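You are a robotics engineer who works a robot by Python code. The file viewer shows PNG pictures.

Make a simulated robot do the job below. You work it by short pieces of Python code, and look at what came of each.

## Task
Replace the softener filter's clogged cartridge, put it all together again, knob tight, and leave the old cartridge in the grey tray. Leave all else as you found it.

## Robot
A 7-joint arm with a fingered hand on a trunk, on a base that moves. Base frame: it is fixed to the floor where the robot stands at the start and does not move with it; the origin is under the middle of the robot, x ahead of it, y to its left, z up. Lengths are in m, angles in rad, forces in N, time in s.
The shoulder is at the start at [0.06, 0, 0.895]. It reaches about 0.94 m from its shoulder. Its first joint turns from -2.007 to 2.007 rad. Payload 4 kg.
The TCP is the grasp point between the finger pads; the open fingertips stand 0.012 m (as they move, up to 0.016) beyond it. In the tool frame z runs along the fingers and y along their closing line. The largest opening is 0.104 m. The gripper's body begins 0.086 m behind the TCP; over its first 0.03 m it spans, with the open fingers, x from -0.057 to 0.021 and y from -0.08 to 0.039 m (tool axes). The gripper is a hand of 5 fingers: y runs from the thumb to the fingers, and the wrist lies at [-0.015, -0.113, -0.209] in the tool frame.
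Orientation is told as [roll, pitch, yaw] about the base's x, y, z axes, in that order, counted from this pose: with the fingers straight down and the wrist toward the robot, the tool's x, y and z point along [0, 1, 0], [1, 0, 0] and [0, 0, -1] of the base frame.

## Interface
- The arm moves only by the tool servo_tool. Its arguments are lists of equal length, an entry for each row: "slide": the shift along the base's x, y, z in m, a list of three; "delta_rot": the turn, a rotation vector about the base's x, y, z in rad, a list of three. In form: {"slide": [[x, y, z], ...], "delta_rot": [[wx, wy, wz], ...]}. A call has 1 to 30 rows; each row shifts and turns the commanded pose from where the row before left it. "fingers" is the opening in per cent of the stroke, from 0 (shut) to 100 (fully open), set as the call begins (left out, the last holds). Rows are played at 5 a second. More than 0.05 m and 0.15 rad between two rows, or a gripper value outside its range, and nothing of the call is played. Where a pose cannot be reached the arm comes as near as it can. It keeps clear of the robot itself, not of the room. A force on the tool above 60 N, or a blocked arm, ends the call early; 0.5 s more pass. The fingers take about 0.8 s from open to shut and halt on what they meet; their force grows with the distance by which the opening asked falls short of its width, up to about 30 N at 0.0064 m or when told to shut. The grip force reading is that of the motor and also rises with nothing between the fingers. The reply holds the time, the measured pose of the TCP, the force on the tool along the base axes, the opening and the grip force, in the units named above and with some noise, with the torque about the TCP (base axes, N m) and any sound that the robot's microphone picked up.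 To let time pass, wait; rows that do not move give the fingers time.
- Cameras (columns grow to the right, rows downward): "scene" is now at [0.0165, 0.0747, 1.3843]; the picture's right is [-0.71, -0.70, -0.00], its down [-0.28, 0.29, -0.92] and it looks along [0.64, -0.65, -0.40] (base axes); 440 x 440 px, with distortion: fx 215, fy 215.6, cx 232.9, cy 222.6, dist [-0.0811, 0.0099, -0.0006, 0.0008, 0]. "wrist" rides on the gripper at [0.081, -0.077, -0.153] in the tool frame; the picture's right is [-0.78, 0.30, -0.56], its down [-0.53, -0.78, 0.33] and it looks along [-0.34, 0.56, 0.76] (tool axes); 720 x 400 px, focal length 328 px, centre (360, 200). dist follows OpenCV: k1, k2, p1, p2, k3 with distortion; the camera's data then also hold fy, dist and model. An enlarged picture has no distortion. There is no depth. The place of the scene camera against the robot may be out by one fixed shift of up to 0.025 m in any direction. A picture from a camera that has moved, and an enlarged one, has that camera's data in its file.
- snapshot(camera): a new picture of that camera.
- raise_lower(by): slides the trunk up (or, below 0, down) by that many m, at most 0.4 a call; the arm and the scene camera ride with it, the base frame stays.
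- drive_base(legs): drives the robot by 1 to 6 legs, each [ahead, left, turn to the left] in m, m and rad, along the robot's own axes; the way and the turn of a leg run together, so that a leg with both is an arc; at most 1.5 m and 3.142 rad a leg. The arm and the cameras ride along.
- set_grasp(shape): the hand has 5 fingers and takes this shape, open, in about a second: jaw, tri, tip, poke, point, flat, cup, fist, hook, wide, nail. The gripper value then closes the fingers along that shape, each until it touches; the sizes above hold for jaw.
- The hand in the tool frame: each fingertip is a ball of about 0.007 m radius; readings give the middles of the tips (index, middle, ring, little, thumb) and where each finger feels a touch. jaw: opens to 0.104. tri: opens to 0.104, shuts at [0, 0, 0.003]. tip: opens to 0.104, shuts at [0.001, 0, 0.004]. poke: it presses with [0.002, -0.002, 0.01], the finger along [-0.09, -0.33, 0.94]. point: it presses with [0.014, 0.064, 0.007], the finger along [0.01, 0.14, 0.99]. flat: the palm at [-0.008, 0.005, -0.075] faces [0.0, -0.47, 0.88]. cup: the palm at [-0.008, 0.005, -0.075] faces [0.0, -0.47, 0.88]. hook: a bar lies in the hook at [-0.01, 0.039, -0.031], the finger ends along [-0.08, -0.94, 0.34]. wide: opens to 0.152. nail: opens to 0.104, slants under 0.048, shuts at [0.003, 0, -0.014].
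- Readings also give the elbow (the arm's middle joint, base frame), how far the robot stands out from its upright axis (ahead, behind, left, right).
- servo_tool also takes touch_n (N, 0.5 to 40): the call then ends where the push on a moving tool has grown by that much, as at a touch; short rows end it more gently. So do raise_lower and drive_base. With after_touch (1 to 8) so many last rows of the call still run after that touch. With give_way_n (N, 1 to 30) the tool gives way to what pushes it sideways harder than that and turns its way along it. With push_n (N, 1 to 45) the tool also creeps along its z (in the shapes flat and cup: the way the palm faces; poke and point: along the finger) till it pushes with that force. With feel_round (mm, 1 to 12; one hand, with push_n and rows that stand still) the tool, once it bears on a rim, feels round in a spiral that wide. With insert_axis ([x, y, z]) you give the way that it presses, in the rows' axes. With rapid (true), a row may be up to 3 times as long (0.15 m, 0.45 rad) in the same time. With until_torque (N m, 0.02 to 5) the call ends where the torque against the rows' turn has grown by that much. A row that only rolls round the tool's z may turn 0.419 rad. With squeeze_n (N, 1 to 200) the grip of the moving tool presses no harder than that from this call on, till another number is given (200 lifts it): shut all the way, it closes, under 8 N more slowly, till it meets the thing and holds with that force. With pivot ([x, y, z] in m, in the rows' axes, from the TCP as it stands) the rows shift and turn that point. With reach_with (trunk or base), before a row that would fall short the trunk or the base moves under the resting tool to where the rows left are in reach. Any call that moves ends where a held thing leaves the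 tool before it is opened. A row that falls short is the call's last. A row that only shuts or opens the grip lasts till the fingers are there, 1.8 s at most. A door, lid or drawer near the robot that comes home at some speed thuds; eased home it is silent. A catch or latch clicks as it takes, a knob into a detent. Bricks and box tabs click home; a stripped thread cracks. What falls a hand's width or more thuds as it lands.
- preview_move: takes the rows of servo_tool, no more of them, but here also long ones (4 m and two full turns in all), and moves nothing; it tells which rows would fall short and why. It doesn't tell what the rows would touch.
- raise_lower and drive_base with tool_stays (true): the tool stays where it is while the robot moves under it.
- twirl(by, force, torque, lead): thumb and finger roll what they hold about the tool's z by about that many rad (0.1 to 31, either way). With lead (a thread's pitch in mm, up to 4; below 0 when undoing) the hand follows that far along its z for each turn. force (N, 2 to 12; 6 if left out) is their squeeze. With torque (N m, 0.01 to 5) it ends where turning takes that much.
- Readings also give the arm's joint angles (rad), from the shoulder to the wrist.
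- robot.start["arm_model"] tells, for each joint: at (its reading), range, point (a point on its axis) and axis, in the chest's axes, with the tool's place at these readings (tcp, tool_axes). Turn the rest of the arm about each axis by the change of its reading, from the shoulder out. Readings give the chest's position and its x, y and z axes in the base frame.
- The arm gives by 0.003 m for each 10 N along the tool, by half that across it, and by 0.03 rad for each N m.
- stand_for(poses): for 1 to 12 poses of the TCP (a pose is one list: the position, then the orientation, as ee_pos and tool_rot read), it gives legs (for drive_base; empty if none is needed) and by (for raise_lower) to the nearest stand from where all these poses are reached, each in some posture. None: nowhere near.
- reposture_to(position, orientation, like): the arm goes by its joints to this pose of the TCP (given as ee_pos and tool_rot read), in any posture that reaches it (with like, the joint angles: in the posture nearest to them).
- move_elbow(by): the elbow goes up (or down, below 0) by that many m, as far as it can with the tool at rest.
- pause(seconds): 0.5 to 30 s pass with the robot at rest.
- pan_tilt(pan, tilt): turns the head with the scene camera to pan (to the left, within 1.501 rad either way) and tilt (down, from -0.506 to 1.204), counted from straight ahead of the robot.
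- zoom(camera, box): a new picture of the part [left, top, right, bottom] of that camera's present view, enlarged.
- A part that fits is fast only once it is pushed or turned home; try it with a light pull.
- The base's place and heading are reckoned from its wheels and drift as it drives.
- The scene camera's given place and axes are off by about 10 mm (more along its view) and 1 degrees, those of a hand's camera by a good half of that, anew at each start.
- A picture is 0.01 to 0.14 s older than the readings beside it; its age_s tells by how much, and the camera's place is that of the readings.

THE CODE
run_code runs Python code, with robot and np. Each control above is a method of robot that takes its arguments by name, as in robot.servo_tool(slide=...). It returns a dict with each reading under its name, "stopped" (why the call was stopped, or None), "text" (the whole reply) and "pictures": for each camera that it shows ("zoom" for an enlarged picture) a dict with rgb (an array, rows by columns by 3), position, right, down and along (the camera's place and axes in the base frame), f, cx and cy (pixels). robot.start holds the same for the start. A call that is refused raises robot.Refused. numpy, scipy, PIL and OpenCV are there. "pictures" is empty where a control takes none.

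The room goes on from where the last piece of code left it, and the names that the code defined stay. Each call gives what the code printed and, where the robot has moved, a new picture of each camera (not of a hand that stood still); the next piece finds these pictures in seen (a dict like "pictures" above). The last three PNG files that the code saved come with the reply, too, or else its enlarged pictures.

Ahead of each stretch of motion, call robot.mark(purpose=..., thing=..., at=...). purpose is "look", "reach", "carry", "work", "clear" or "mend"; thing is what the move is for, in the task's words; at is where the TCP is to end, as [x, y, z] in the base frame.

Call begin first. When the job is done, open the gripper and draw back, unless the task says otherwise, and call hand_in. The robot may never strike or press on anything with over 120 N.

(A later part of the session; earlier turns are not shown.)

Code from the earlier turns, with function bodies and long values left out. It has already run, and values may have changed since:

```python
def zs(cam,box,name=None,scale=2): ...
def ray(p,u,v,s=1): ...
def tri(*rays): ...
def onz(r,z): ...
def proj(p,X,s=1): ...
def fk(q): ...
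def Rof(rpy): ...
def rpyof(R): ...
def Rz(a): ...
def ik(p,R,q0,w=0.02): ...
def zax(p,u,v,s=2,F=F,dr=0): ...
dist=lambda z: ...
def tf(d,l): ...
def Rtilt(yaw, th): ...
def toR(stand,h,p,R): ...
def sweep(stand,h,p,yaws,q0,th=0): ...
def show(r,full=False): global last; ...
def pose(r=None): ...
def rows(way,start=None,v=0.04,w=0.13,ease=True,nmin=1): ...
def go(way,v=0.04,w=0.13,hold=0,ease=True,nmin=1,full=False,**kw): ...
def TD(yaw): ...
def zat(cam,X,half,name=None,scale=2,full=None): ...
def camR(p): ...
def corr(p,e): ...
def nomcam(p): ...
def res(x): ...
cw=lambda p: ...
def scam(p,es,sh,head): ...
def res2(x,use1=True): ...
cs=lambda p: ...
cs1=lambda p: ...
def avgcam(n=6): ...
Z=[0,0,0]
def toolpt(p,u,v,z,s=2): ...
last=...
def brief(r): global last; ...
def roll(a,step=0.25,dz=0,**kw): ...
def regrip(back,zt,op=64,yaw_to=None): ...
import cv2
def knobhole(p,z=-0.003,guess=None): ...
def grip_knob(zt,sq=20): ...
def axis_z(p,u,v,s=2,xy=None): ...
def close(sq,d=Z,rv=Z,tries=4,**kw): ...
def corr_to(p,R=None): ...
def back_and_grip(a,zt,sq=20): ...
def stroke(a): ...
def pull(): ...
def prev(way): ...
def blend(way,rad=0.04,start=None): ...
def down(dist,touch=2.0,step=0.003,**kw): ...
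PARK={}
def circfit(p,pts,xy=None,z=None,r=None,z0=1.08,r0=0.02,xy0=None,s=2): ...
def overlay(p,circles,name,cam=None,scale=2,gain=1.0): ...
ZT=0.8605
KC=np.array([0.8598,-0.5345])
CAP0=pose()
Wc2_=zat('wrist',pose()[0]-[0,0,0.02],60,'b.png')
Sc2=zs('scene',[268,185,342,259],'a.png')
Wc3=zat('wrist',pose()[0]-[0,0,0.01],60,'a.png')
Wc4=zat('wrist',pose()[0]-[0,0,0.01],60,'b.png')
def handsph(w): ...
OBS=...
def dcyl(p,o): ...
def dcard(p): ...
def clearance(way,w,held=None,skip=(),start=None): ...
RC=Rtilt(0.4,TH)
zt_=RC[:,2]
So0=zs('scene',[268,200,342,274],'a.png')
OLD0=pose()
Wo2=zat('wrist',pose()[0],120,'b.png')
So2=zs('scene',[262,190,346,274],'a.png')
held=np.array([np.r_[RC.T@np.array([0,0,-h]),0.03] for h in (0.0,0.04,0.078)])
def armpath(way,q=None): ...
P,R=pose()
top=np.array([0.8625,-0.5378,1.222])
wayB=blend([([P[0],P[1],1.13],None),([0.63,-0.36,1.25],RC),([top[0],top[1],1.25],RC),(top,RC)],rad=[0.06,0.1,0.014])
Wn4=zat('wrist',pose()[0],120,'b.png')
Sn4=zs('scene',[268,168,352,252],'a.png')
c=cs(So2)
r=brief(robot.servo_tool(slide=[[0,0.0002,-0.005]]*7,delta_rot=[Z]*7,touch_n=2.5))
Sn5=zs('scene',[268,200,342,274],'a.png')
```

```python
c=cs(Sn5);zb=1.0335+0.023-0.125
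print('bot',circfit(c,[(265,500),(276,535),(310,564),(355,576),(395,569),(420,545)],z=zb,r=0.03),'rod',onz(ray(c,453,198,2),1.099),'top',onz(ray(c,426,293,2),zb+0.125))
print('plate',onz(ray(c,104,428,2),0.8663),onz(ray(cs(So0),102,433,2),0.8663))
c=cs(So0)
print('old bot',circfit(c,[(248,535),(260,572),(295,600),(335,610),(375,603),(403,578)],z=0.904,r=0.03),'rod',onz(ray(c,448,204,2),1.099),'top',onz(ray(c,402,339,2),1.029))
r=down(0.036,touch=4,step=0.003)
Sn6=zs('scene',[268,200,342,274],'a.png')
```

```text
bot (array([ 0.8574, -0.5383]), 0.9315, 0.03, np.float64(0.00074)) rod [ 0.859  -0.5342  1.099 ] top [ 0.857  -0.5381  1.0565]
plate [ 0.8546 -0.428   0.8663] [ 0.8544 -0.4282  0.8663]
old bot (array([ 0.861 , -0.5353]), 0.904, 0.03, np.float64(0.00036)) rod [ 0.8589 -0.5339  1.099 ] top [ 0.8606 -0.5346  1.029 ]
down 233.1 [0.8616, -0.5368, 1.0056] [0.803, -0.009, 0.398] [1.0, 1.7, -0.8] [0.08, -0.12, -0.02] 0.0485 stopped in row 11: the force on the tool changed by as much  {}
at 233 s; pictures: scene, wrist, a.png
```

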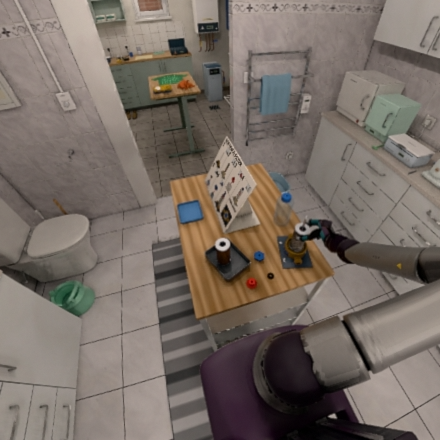

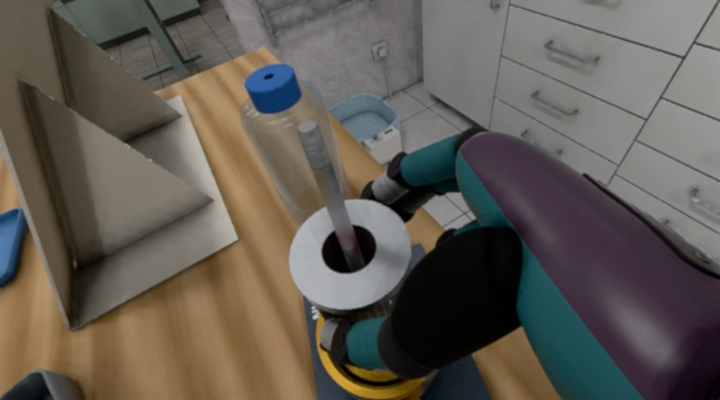

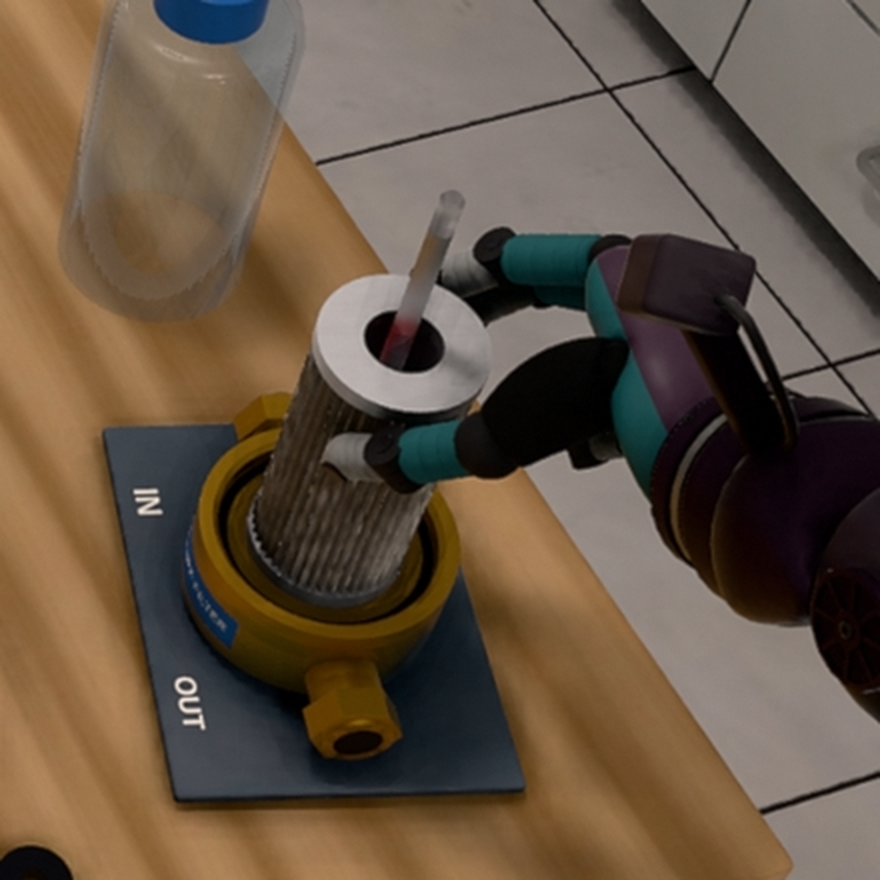

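```python
robot.mark(purpose='clear',thing='new cartridge',at=(pose()[0]-zt_*0.07).tolist())
r=brief(robot.servo_tool(slide=[Z,Z,Z],delta_rot=[Z]*3,fingers=80))
Wn7=zat('wrist',[*KC,1.03],90,'c.png')
OBS['fit']=(KC,ZT,1.029,0.03)
capP,capR=PARK['cap'];print(capP)
print('cap on table',toolpt(Wc4,785,381,0.001),'cap held',toolpt(Wc2_,825,371,0.001),toolpt(Wc3,789,379,0.001))
P,R=pose()
wayC=blend([(P-zt_*0.085+[0,0,0.015],None),(np.array([0.76,-0.64,1.12]),Rtilt(0.9,0.4)),([capP[0],capP[1],1.0],TD(1.4)),([capP[0],capP[1],0.91],TD(1.4))],rad=[0.025,0.06,0.05])
clearance(wayC,0.083)
for q,e,w in armpath(wayC)[::3]: print(q,e,w)
```

```text
235.8 [0.8613, -0.5373, 1.0056] [0.798, -0.001, 0.397] F [-0.5, 0.3, 1.3] [0.44, 0.22, -0.1] T [0.02, -0.01, 0.02] op 0.0838 0.0 None {}
[ 0.6098 -0.5388  0.8848]
cap on table [ 0.0012 -0.0004  0.001 ] cap held [ 0.0011 -0.0007  0.001 ] [ 0.0009 -0.0001  0.001 ]
{'rod': (0.03, 0, 0.28), 'base': (0.081, 5, 0.0), 'bowl': (0.1, 0, 0.0), 'knob': (0.06, 5, 0.98), 'cap': (0.023, 0, 0.98), 'oldtray': (0.056, 2, 0.98), 'fit': (0.009, 10, 0.0), 'card': (0.215, 7, 0.98), 'table': (0.036, 0, 0.98)}
[ 1.664   1.0116  0.7872  1.9219  1.6425  0.2641 -1.7991] [ 0.7089 -0.9529  1.4311] [ 0.8277 -0.7516  1.1707]
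[ 1.6318  0.6347  0.607   2.0109  1.1577  0.5245 -1.3692] [ 0.6311 -0.9086  1.5273] [ 0.8142 -0.7913  1.2531]
[ 1.6191  0.3944  0.6503  2.2087  1.0001  0.5396 -1.5111] [ 0.5648 -0.8779  1.5686] [ 0.7474 -0.7699  1.2903]
[ 1.6839  0.738   1.11    2.3962  1.0303 -0.094  -1.8544] [ 0.6515 -0.9309  1.5043] [ 0.6616 -0.6982  1.2432]
[ 1.415   1.2346  1.0154  2.3992  0.5869 -0.6152 -1.7814] [ 0.765  -0.8894  1.3608] [ 0.6053 -0.6531  1.1581]
at 236 s; pictures: scene, wrist, c.png
```

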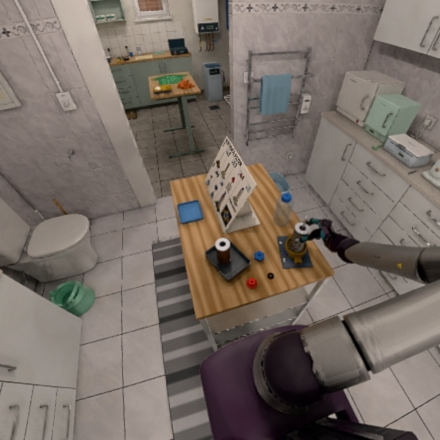

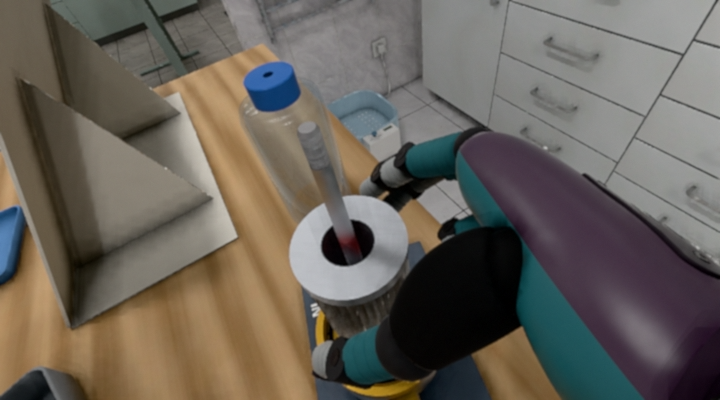

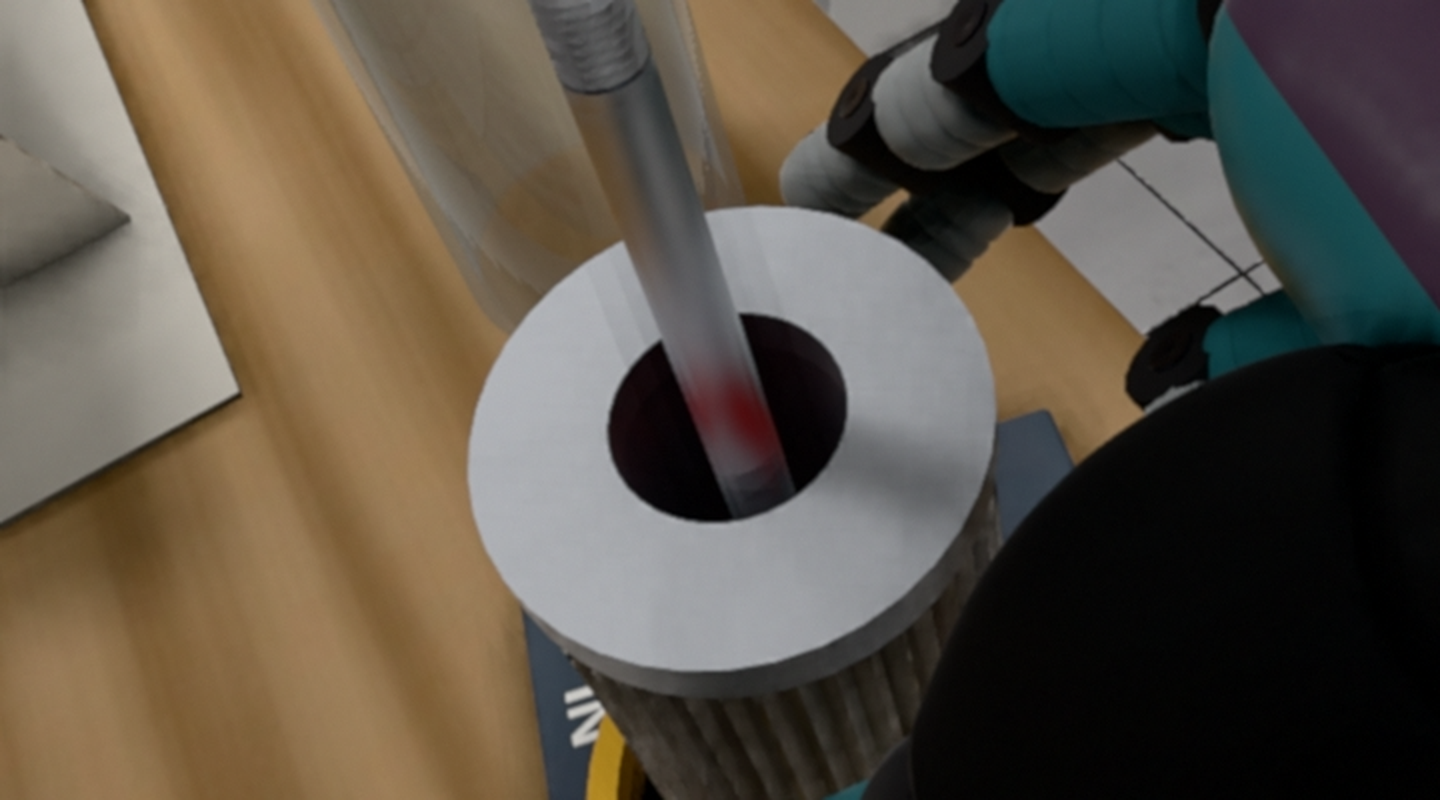

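```python
robot.mark(purpose='reach',thing='red cap',at=capP.tolist())
wayC=blend([(P-zt_*0.085+[0,0,0.015],None),(np.array([0.76,-0.63,1.11]),Rtilt(0.9,0.4)),([capP[0],capP[1],1.0],TD(1.4)),([capP[0],capP[1],0.925],TD(1.4))],rad=[0.025,0.06,0.04])
go(wayC)
go([([capP[0],capP[1],0.8855],TD(1.4))],v=0.012,fingers=36,hold=1)
Wc5=zat('wrist',pose()[0]-[0,0,0.01],60,'b.png')
print(last['joint angles'],last['elbow'])
```

```text
{'clock': 240.3, 'ee_pos': [0.6115, -0.541, 0.9267], 'tool_rot': [0.004, 0.006, 1.403], 'wrist_force': [-0.6, 0.5, -0.2], 'torque': [-0.03, 0.02, 0.01], 'opening': 0.0838, 'grip_force': 0.1} STOP: None
    joints allow a turn about the tool's z of : [5.76, -3.84]
{'clock': 242.0, 'ee_pos': [0.6106, -0.5375, 0.884], 'tool_rot': [0.0, -0.001, 1.406], 'wrist_force': [0.2, -0.1, 0.1], 'torque': [0.01, 0.02, 0.03], 'opening': 0.0377, 'grip_force': 0.1} STOP: None
    joints allow a turn about the tool's z of : [1.047, -3.84]
[1.414, 1.487, 0.888, 2.306, 0.379, -0.688, -1.827] [0.7765, -0.8929, 1.2738]
at 242 s; pictures: scene, wrist, b.png
```

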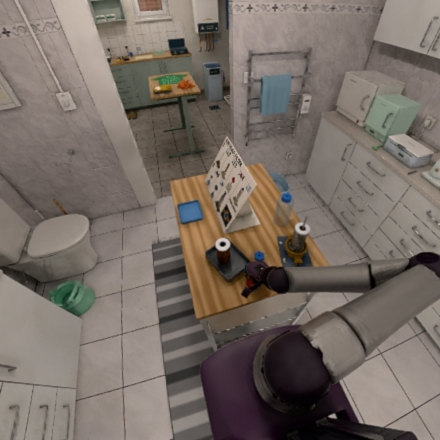

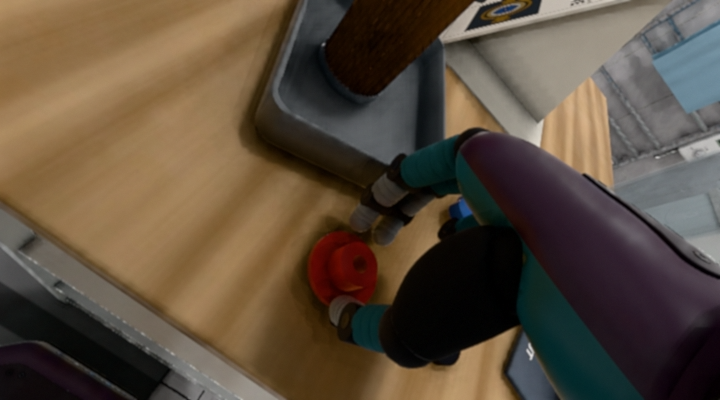

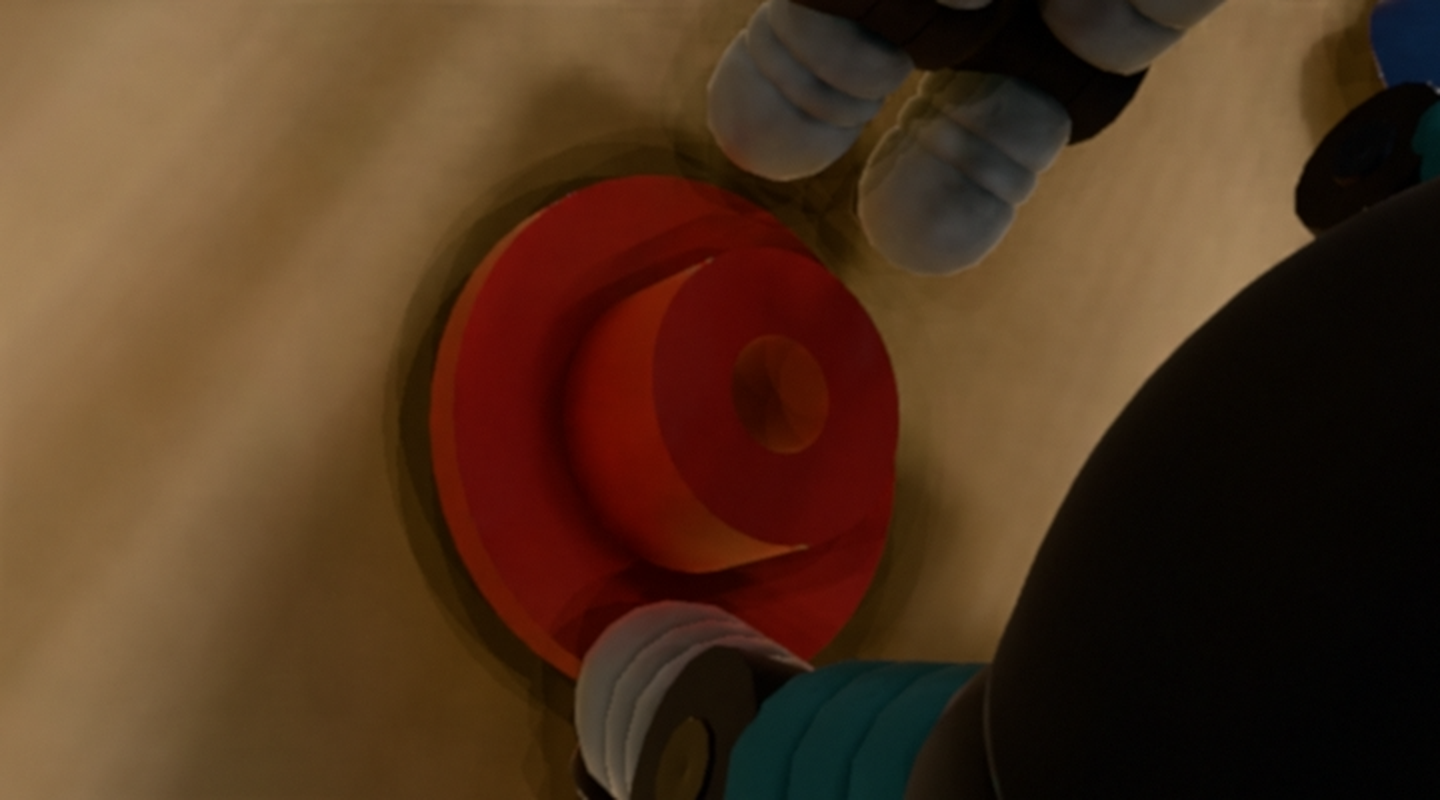

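```python
print(toolpt(Wc5,781,393,0.001))
close(10,[0,0,0.0003])
Wc6=zat('wrist',pose()[0]-[0,0,0.01],60,'b.png')
```

```text
[ 0.0008 -0.0007  0.001 ]
245.3 [0.6105, -0.5375, 0.8842] [0.002, -0.001, 1.406] F [-0.4, 0.6, 0.3] [0.08, -0.28, 0.24] T [0.04, 0.0, -0.01] op 0.0149 9.2 None {}
   touch [[0.0066, 0.0101, 0.0046], [-0.0052, 0.0073, 0.0045], None, None, [0.0016, -0.011, 0.0034]] tips [[0.0073, 0.0153, 0.0035], [-0.0086, 0.0112, 0.0035], [0.0004, -0.0171, 0.0033]]
at 245 s; pictures: scene, wrist, b.png
```

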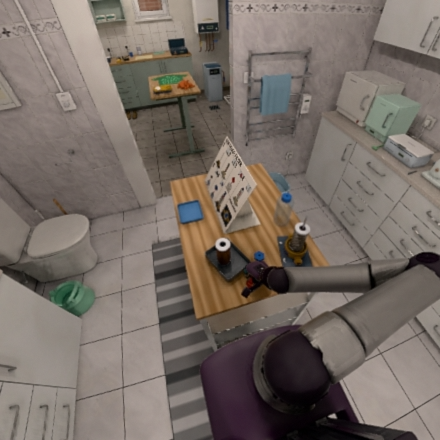

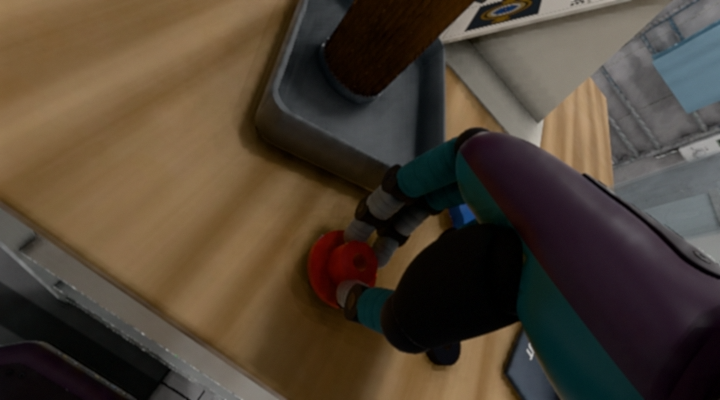

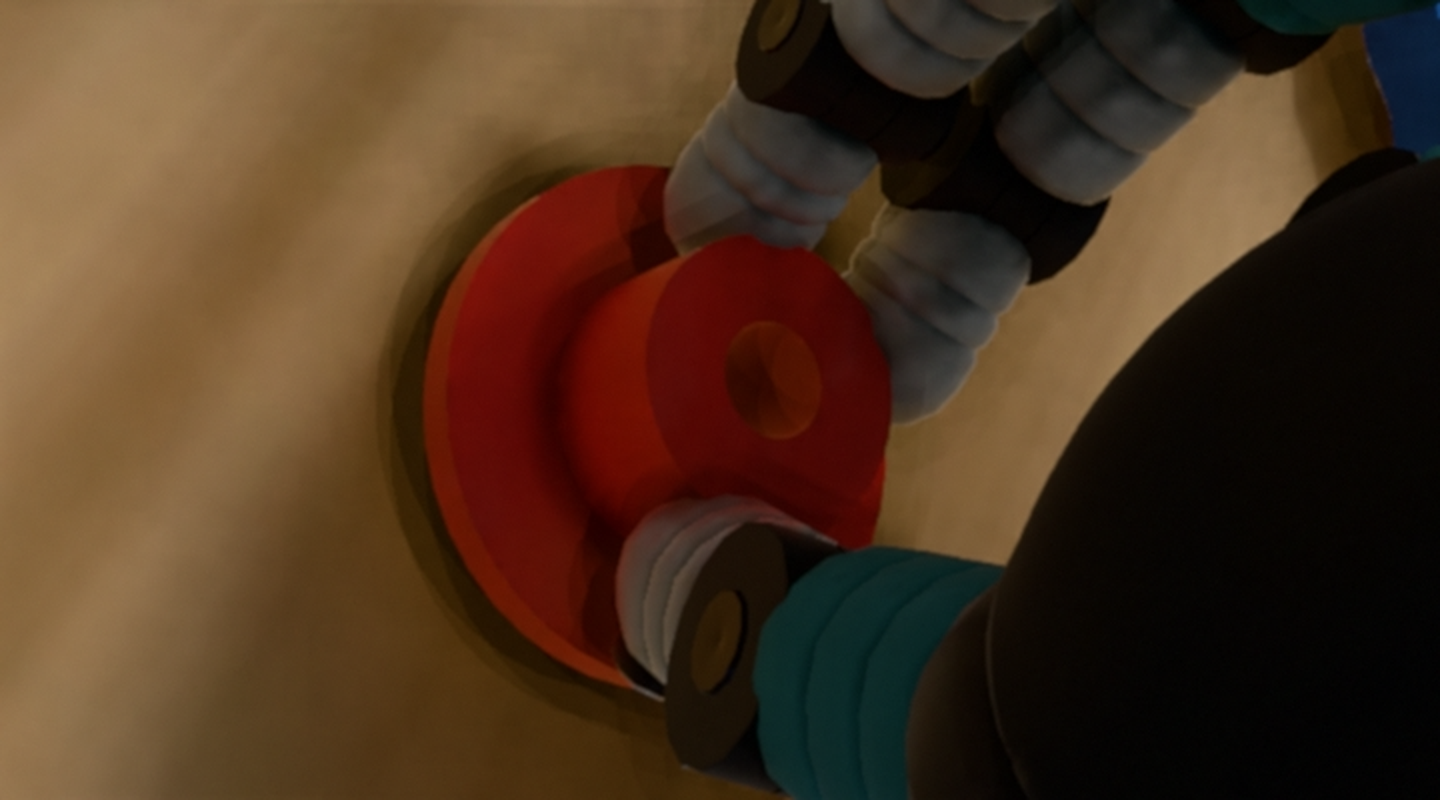

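```python
robot.mark(purpose='carry',thing='red cap onto the rod',at=CAP0[0].tolist())
P,R=pose()
go(blend([([P[0],P[1],1.16],None),([0.8605,-0.5338,1.165],TD(1.95)),([0.8605,-0.5338,1.133],TD(2.0))],rad=[0.09,0.015]),hold=2)
print(last['joint angles'],last['elbow'])
Wc7=zat('wrist',pose()[0]-[0,0,0.03],60,'b.png')
Sc7=zs('scene',[268,185,342,259],'a.png')
```

```text
{'clock': 249.1, 'ee_pos': [0.86, -0.534, 1.1341], 'tool_rot': [-0.008, -0.001, 1.994], 'wrist_force': [-0.2, -0.2, 0.9], 'torque': [-0.01, -0.02, 0.03], 'opening': 0.0148, 'grip_force': 9.7} STOP: None
    mean force : [0.18, -0.19, -0.54]
    touch : [[0.0081, 0.0099, 0.0032], [-0.0062, 0.0076, 0.0031], None, None, [0.0009, -0.0105, 0.0029]]
    joints allow a turn about the tool's z of : [4.538, -1.92]
[1.227, 0.737, 0.604, 1.449, 0.295, 1.037, -1.693] [0.6691, -0.8264, 1.502]
at 249 s; pictures: scene, wrist, b.png, a.png
```

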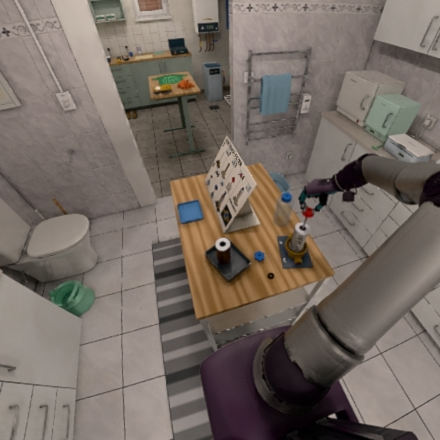

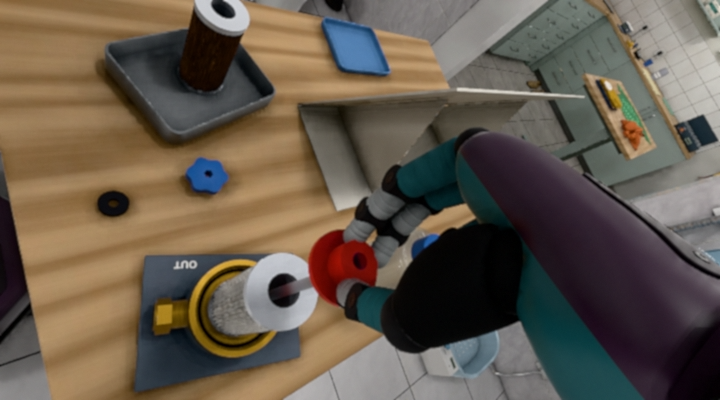

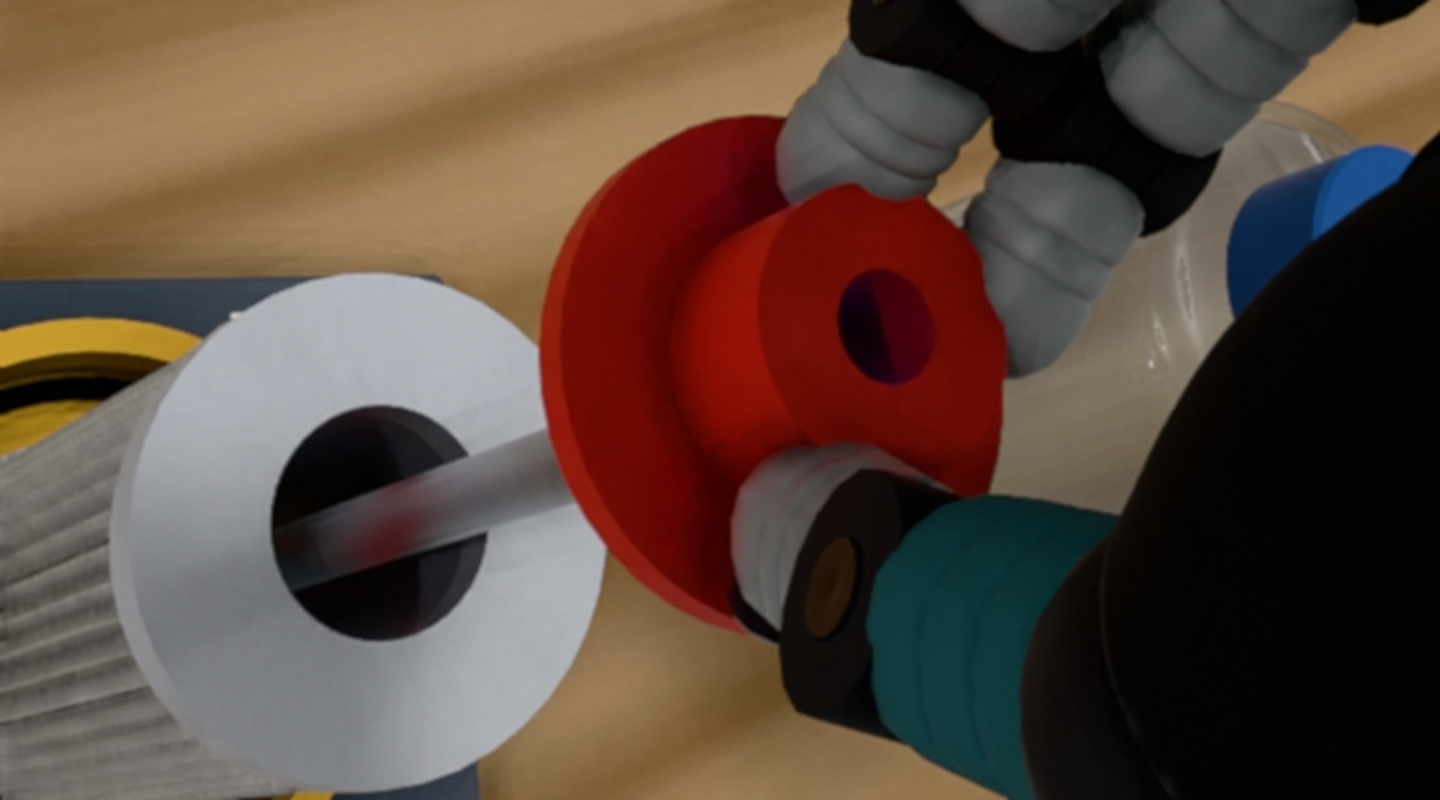

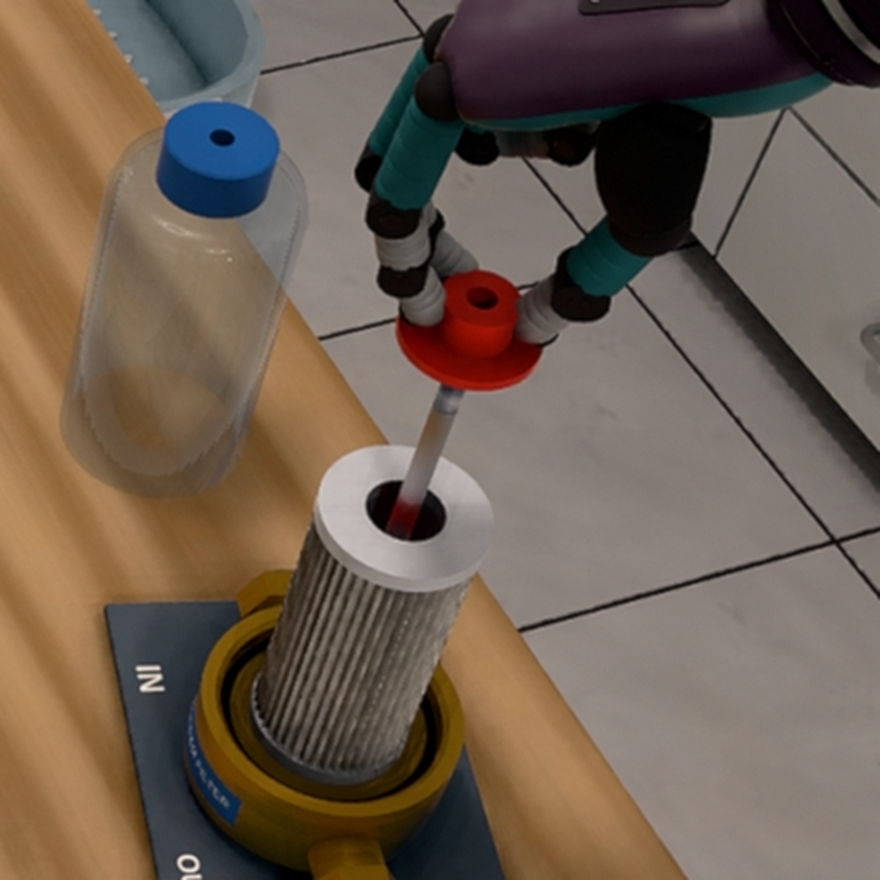

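```python
def rodline(p,cam,z0,z1,polarity=None,n=25,half=0.009,xy=None):
    """sample the picture across the rod, return the mean profile (mm offsets)"""
    xy=KC if xy is None else xy
    v=np.r_[xy-cam['position'][:2],0];v/=np.linalg.norm(v);nrm=np.array([-v[1],v[0],0])
    offs=np.arange(-half,half+1e-9,0.0001);prof=[]
    im=p['rgb'].astype(np.float32)
    for z in np.linspace(z0,z1,n):
        uv=np.array([proj(cam,np.r_[xy,z]+nrm*o) for o in offs],dtype=np.float32)-0.5
        prof.append(cv2.remap(im,uv[None,:,0],uv[None,:,1],cv2.INTER_LINEAR)[0])
    m=np.mean(prof,axis=0);g=np.linalg.norm(np.gradient(m,axis=0),axis=1)
    # best pair of edges 8 mm apart
    best=max(((g[i]*g[j],i,j) for i in range(len(offs)) for j in range(i+70,min(i+88,len(offs)))))
    return nrm,(offs[best[1]]+offs[best[2]])/2,offs[best[2]]-offs[best[1]]
def align(views):
    A=[];b=[]
    for p,cam,(z0,z1),(u,v),zh in views:
        nrm,off,wd=rodline(p,cam,z0,z1)
        h=onz(ray(cam,u,v,2),zh);e=(h[:2]-KC)@nrm[:2]-off
        print('  normal',nrm[:2],'rod off',round(off,4),'width',round(wd,4),'hole-rod',round(e,4),'hole xy',h[:2])
        A.append(nrm[:2]);b.append(e)
    return np.linalg.solve(A,b)
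e=align([(Wc7,cw(Wc7),(1.05,1.07),(886,326),1.1335),(Sc7,cs(Sc7),(1.05,1.08),(482,298),1.1335)]);print(e)
print(toolpt(Wc7,886,326,0.001))
e0=align([(Wc2_,cw(Wc2_),(1.05,1.07),(825,371),1.150),(Sc2,cs(Sc2),(1.05,1.08),(495,264),1.150)]);print('at removal',e0)
```

```text
normal [-0.9204  0.391 ] rod off 0.0009 width 0.0077 hole-rod 0.0022 hole xy [ 0.8569 -0.5332]
  normal [-0.4397  0.8982] rod off 0.0002 width 0.0079 hole-rod 0.0014 hole xy [ 0.8582 -0.5335]
[-0.0022  0.0005]
[0.0016 0.0008 0.001 ]
  normal [-0.9233  0.384 ] rod off -0.0004 width 0.0077 hole-rod 0.0013 hole xy [ 0.8589 -0.5343]
  normal [-0.4408  0.8976] rod off 0.0002 width 0.008 hole-rod 0.0009 hole xy [ 0.8596 -0.5334]
at removal [-0.0012  0.0003]
at 249 s; pictures: none, as the robot has not moved
```

```python
r=brief(robot.servo_tool(slide=[[0.002,-0.0004,-0.004],[0,0,-0.0035],Z],delta_rot=[Z]*3))
Wc8=zat('wrist',pose()[0]-[0,0,0.03],60,'b.png')
Sc8=zs('scene',[268,185,342,259],'a.png')
```

```text
250.8 [0.8608, -0.533, 1.1245] [-0.008, -0.001, 1.994] F [0.5, 0.3, 0.5] None T [0.01, 0.03, -0.02] op 0.0148 10.0 None {}
at 251 s; pictures: scene, wrist, b.png, a.png
```

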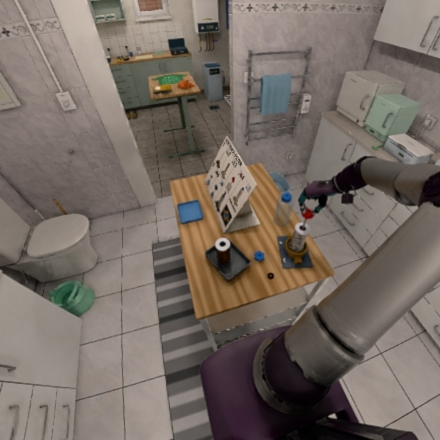

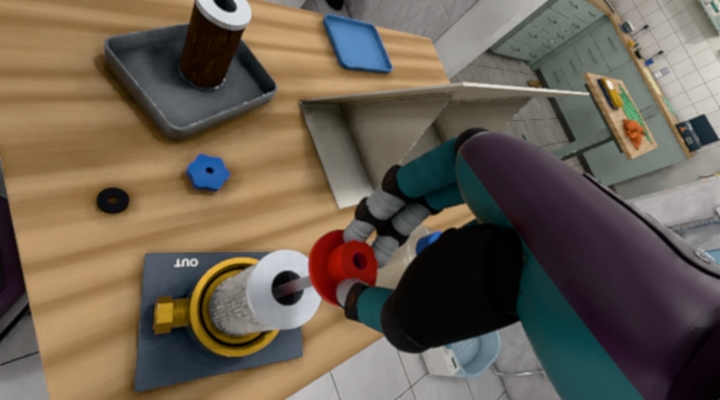

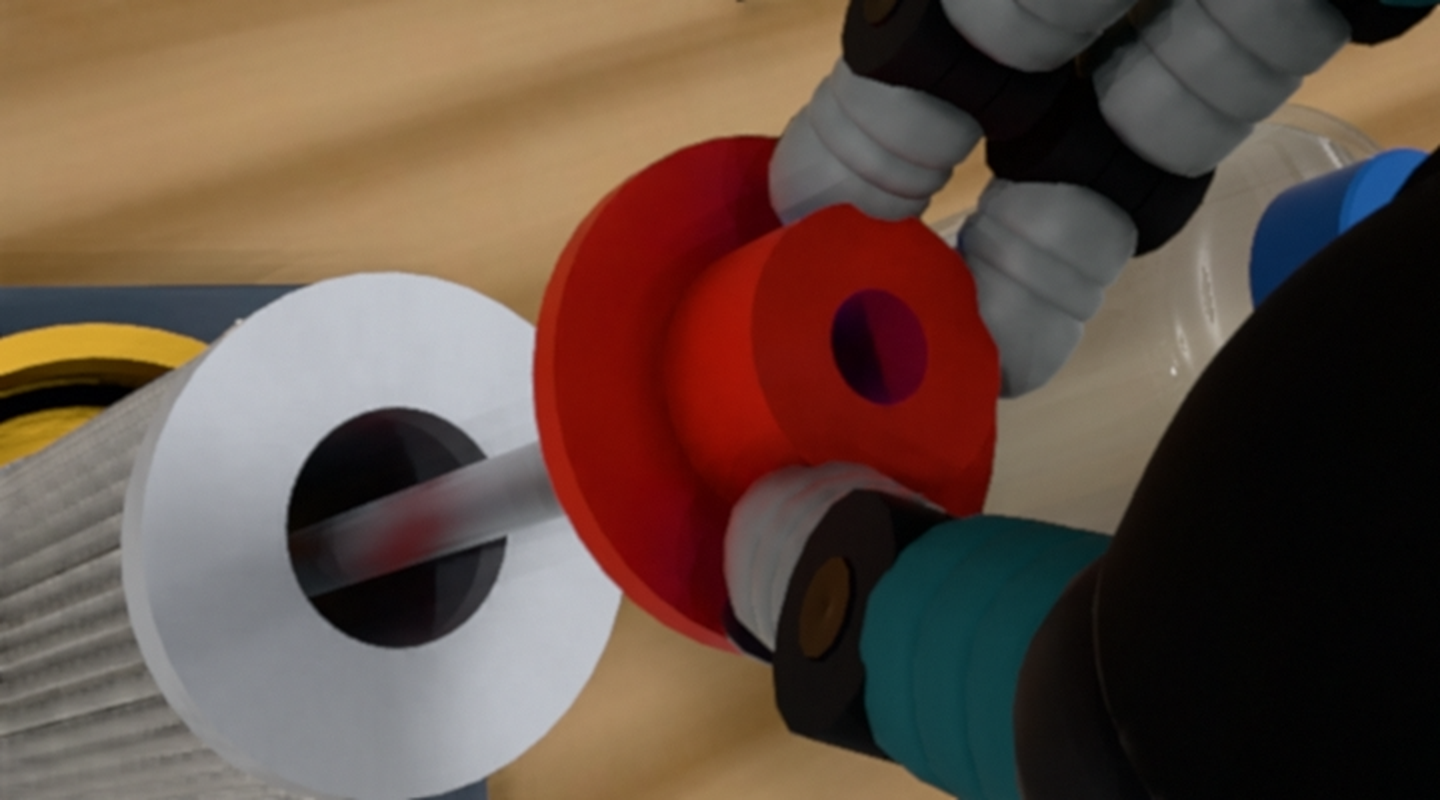

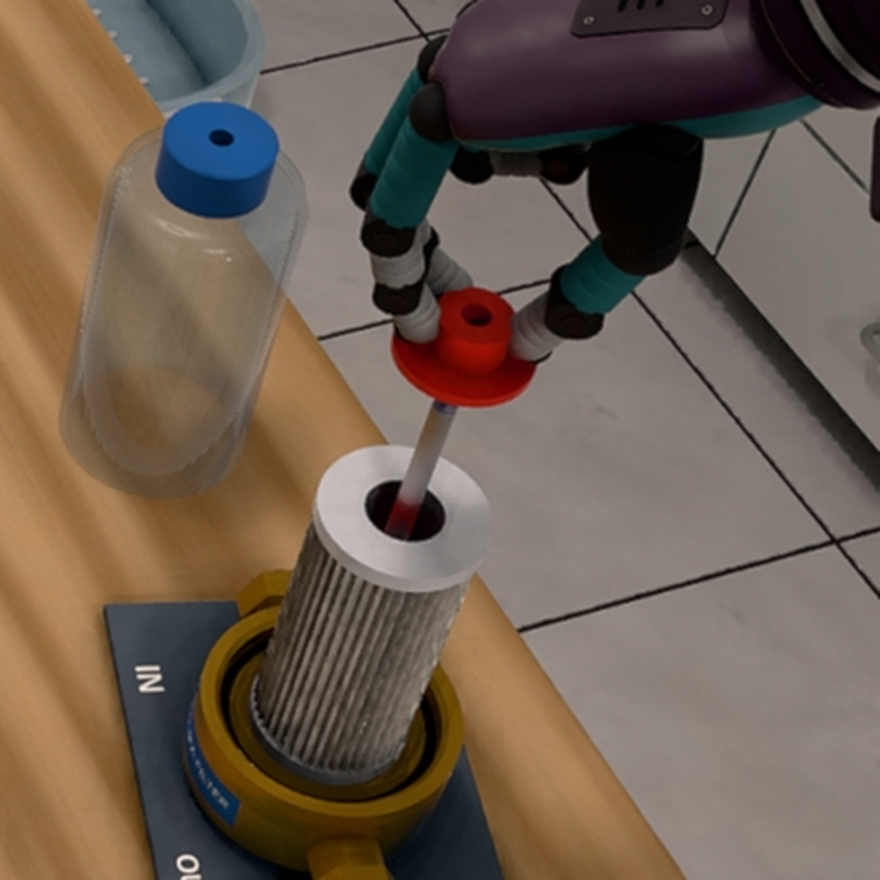

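```python
e=align([(Wc8,cw(Wc8),(1.045,1.063),(880,347),1.124),(Sc8,cs(Sc8),(1.05,1.075),(477,315),1.124)]);print(e)
if np.linalg.norm(e)<0.002:
    r=brief(robot.servo_tool(slide=[[-e[0]*0.8,-e[1]*0.8,-0.001]]+[[0,0,-0.002]]*5+[[0,0,-0.004]]*4,delta_rot=[Z]*10,touch_n=2.0))
Wc9=zat('wrist',pose()[0]-[0,0,0.03],60,'b.png')
```

```text
normal [-0.9274  0.3741] rod off -0.0004 width 0.0077 hole-rod 0.0013 hole xy [ 0.859 -0.534]
  normal [-0.4401  0.8979] rod off 0.0003 width 0.008 hole-rod 0.0007 hole xy [ 0.8607 -0.533 ]
[-0.0013  0.0001]
253.3 [0.8621, -0.5331, 1.099] [-0.005, -0.001, 1.996] F [0.4, 1.1, -0.2] None T [0.02, 0.01, -0.01] op 0.0142 9.8 None {}
at 253 s; pictures: scene, wrist, b.png
```

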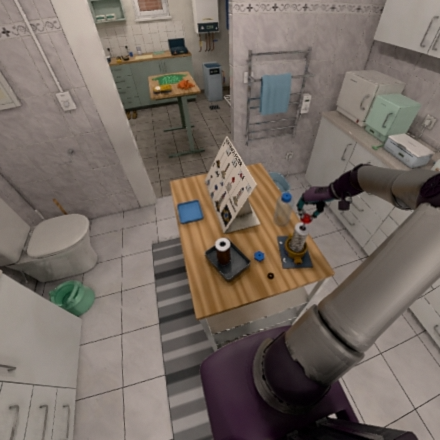

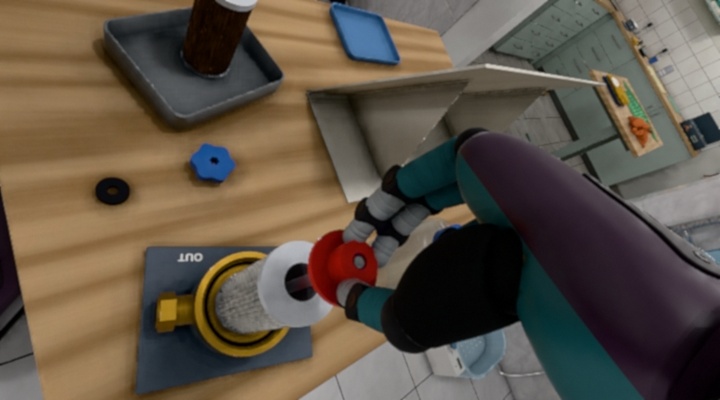

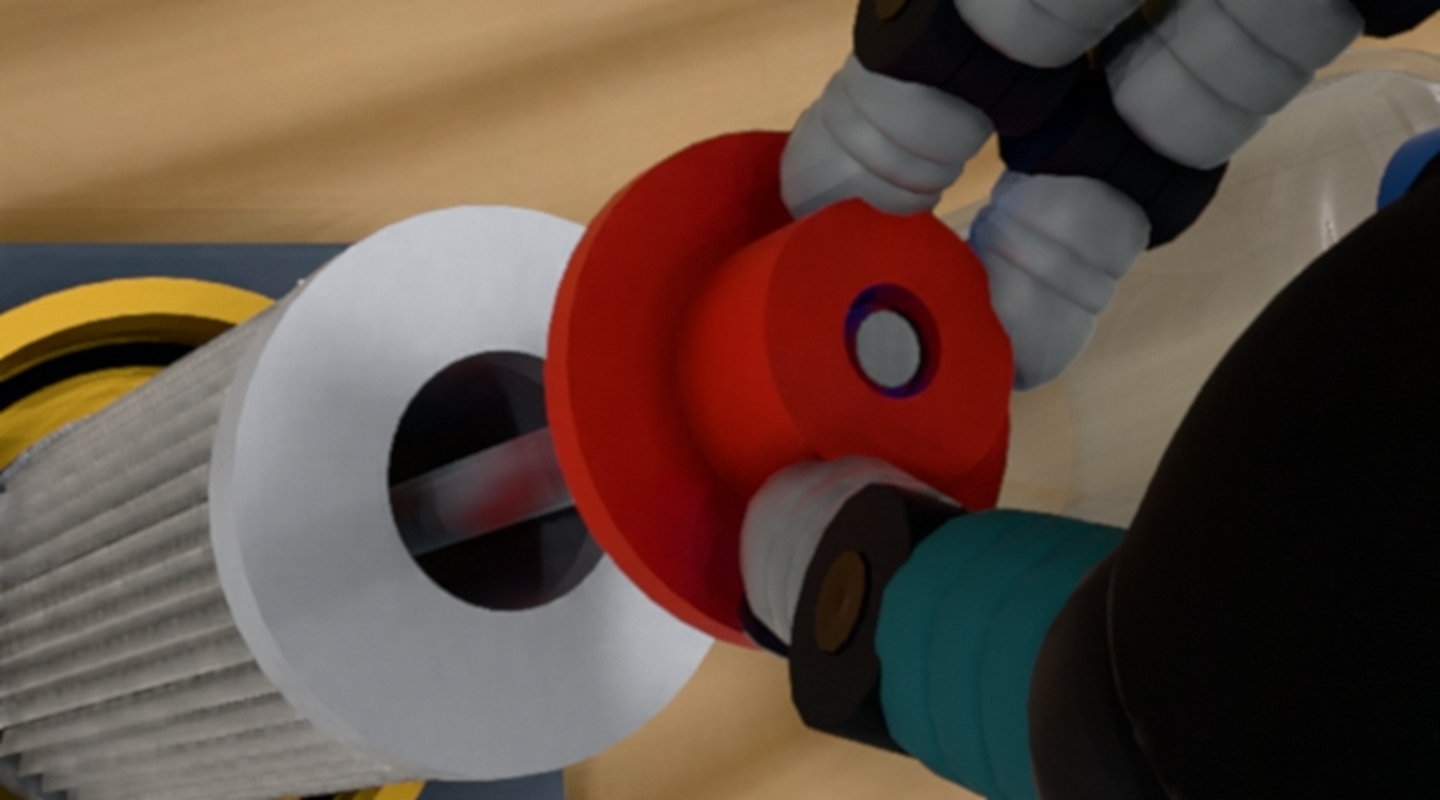

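```python
r=brief(robot.servo_tool(slide=[[0,0,-0.006]]+[[0,0,-0.009]]*3+[[0,0,-0.006]],delta_rot=[Z]*5,give_way_n=1.5))
r=down(0.018,touch=3.5,step=0.002)
Wc10=zat('wrist',[*KC,1.055],60,'b.png')
Sc10=zs('scene',[268,195,342,269],'a.png')
```

```text
254.9 [0.861, -0.5346, 1.0606] [-0.005, -0.001, 1.996] F [-0.1, -0.1, -0.3] None T [-0.02, -0.03, 0.0] op 0.0142 9.7 None {}
down 257.2 [0.8624, -0.5324, 1.0483] [-0.004, -0.001, 1.996] [-0.4, -0.6, 1.3] [0.0, 0.03, -0.03] 0.0143 stopped in row 9: the force on the tool changed by as much a {}
at 257 s; pictures: scene, wrist, b.png, a.png
```

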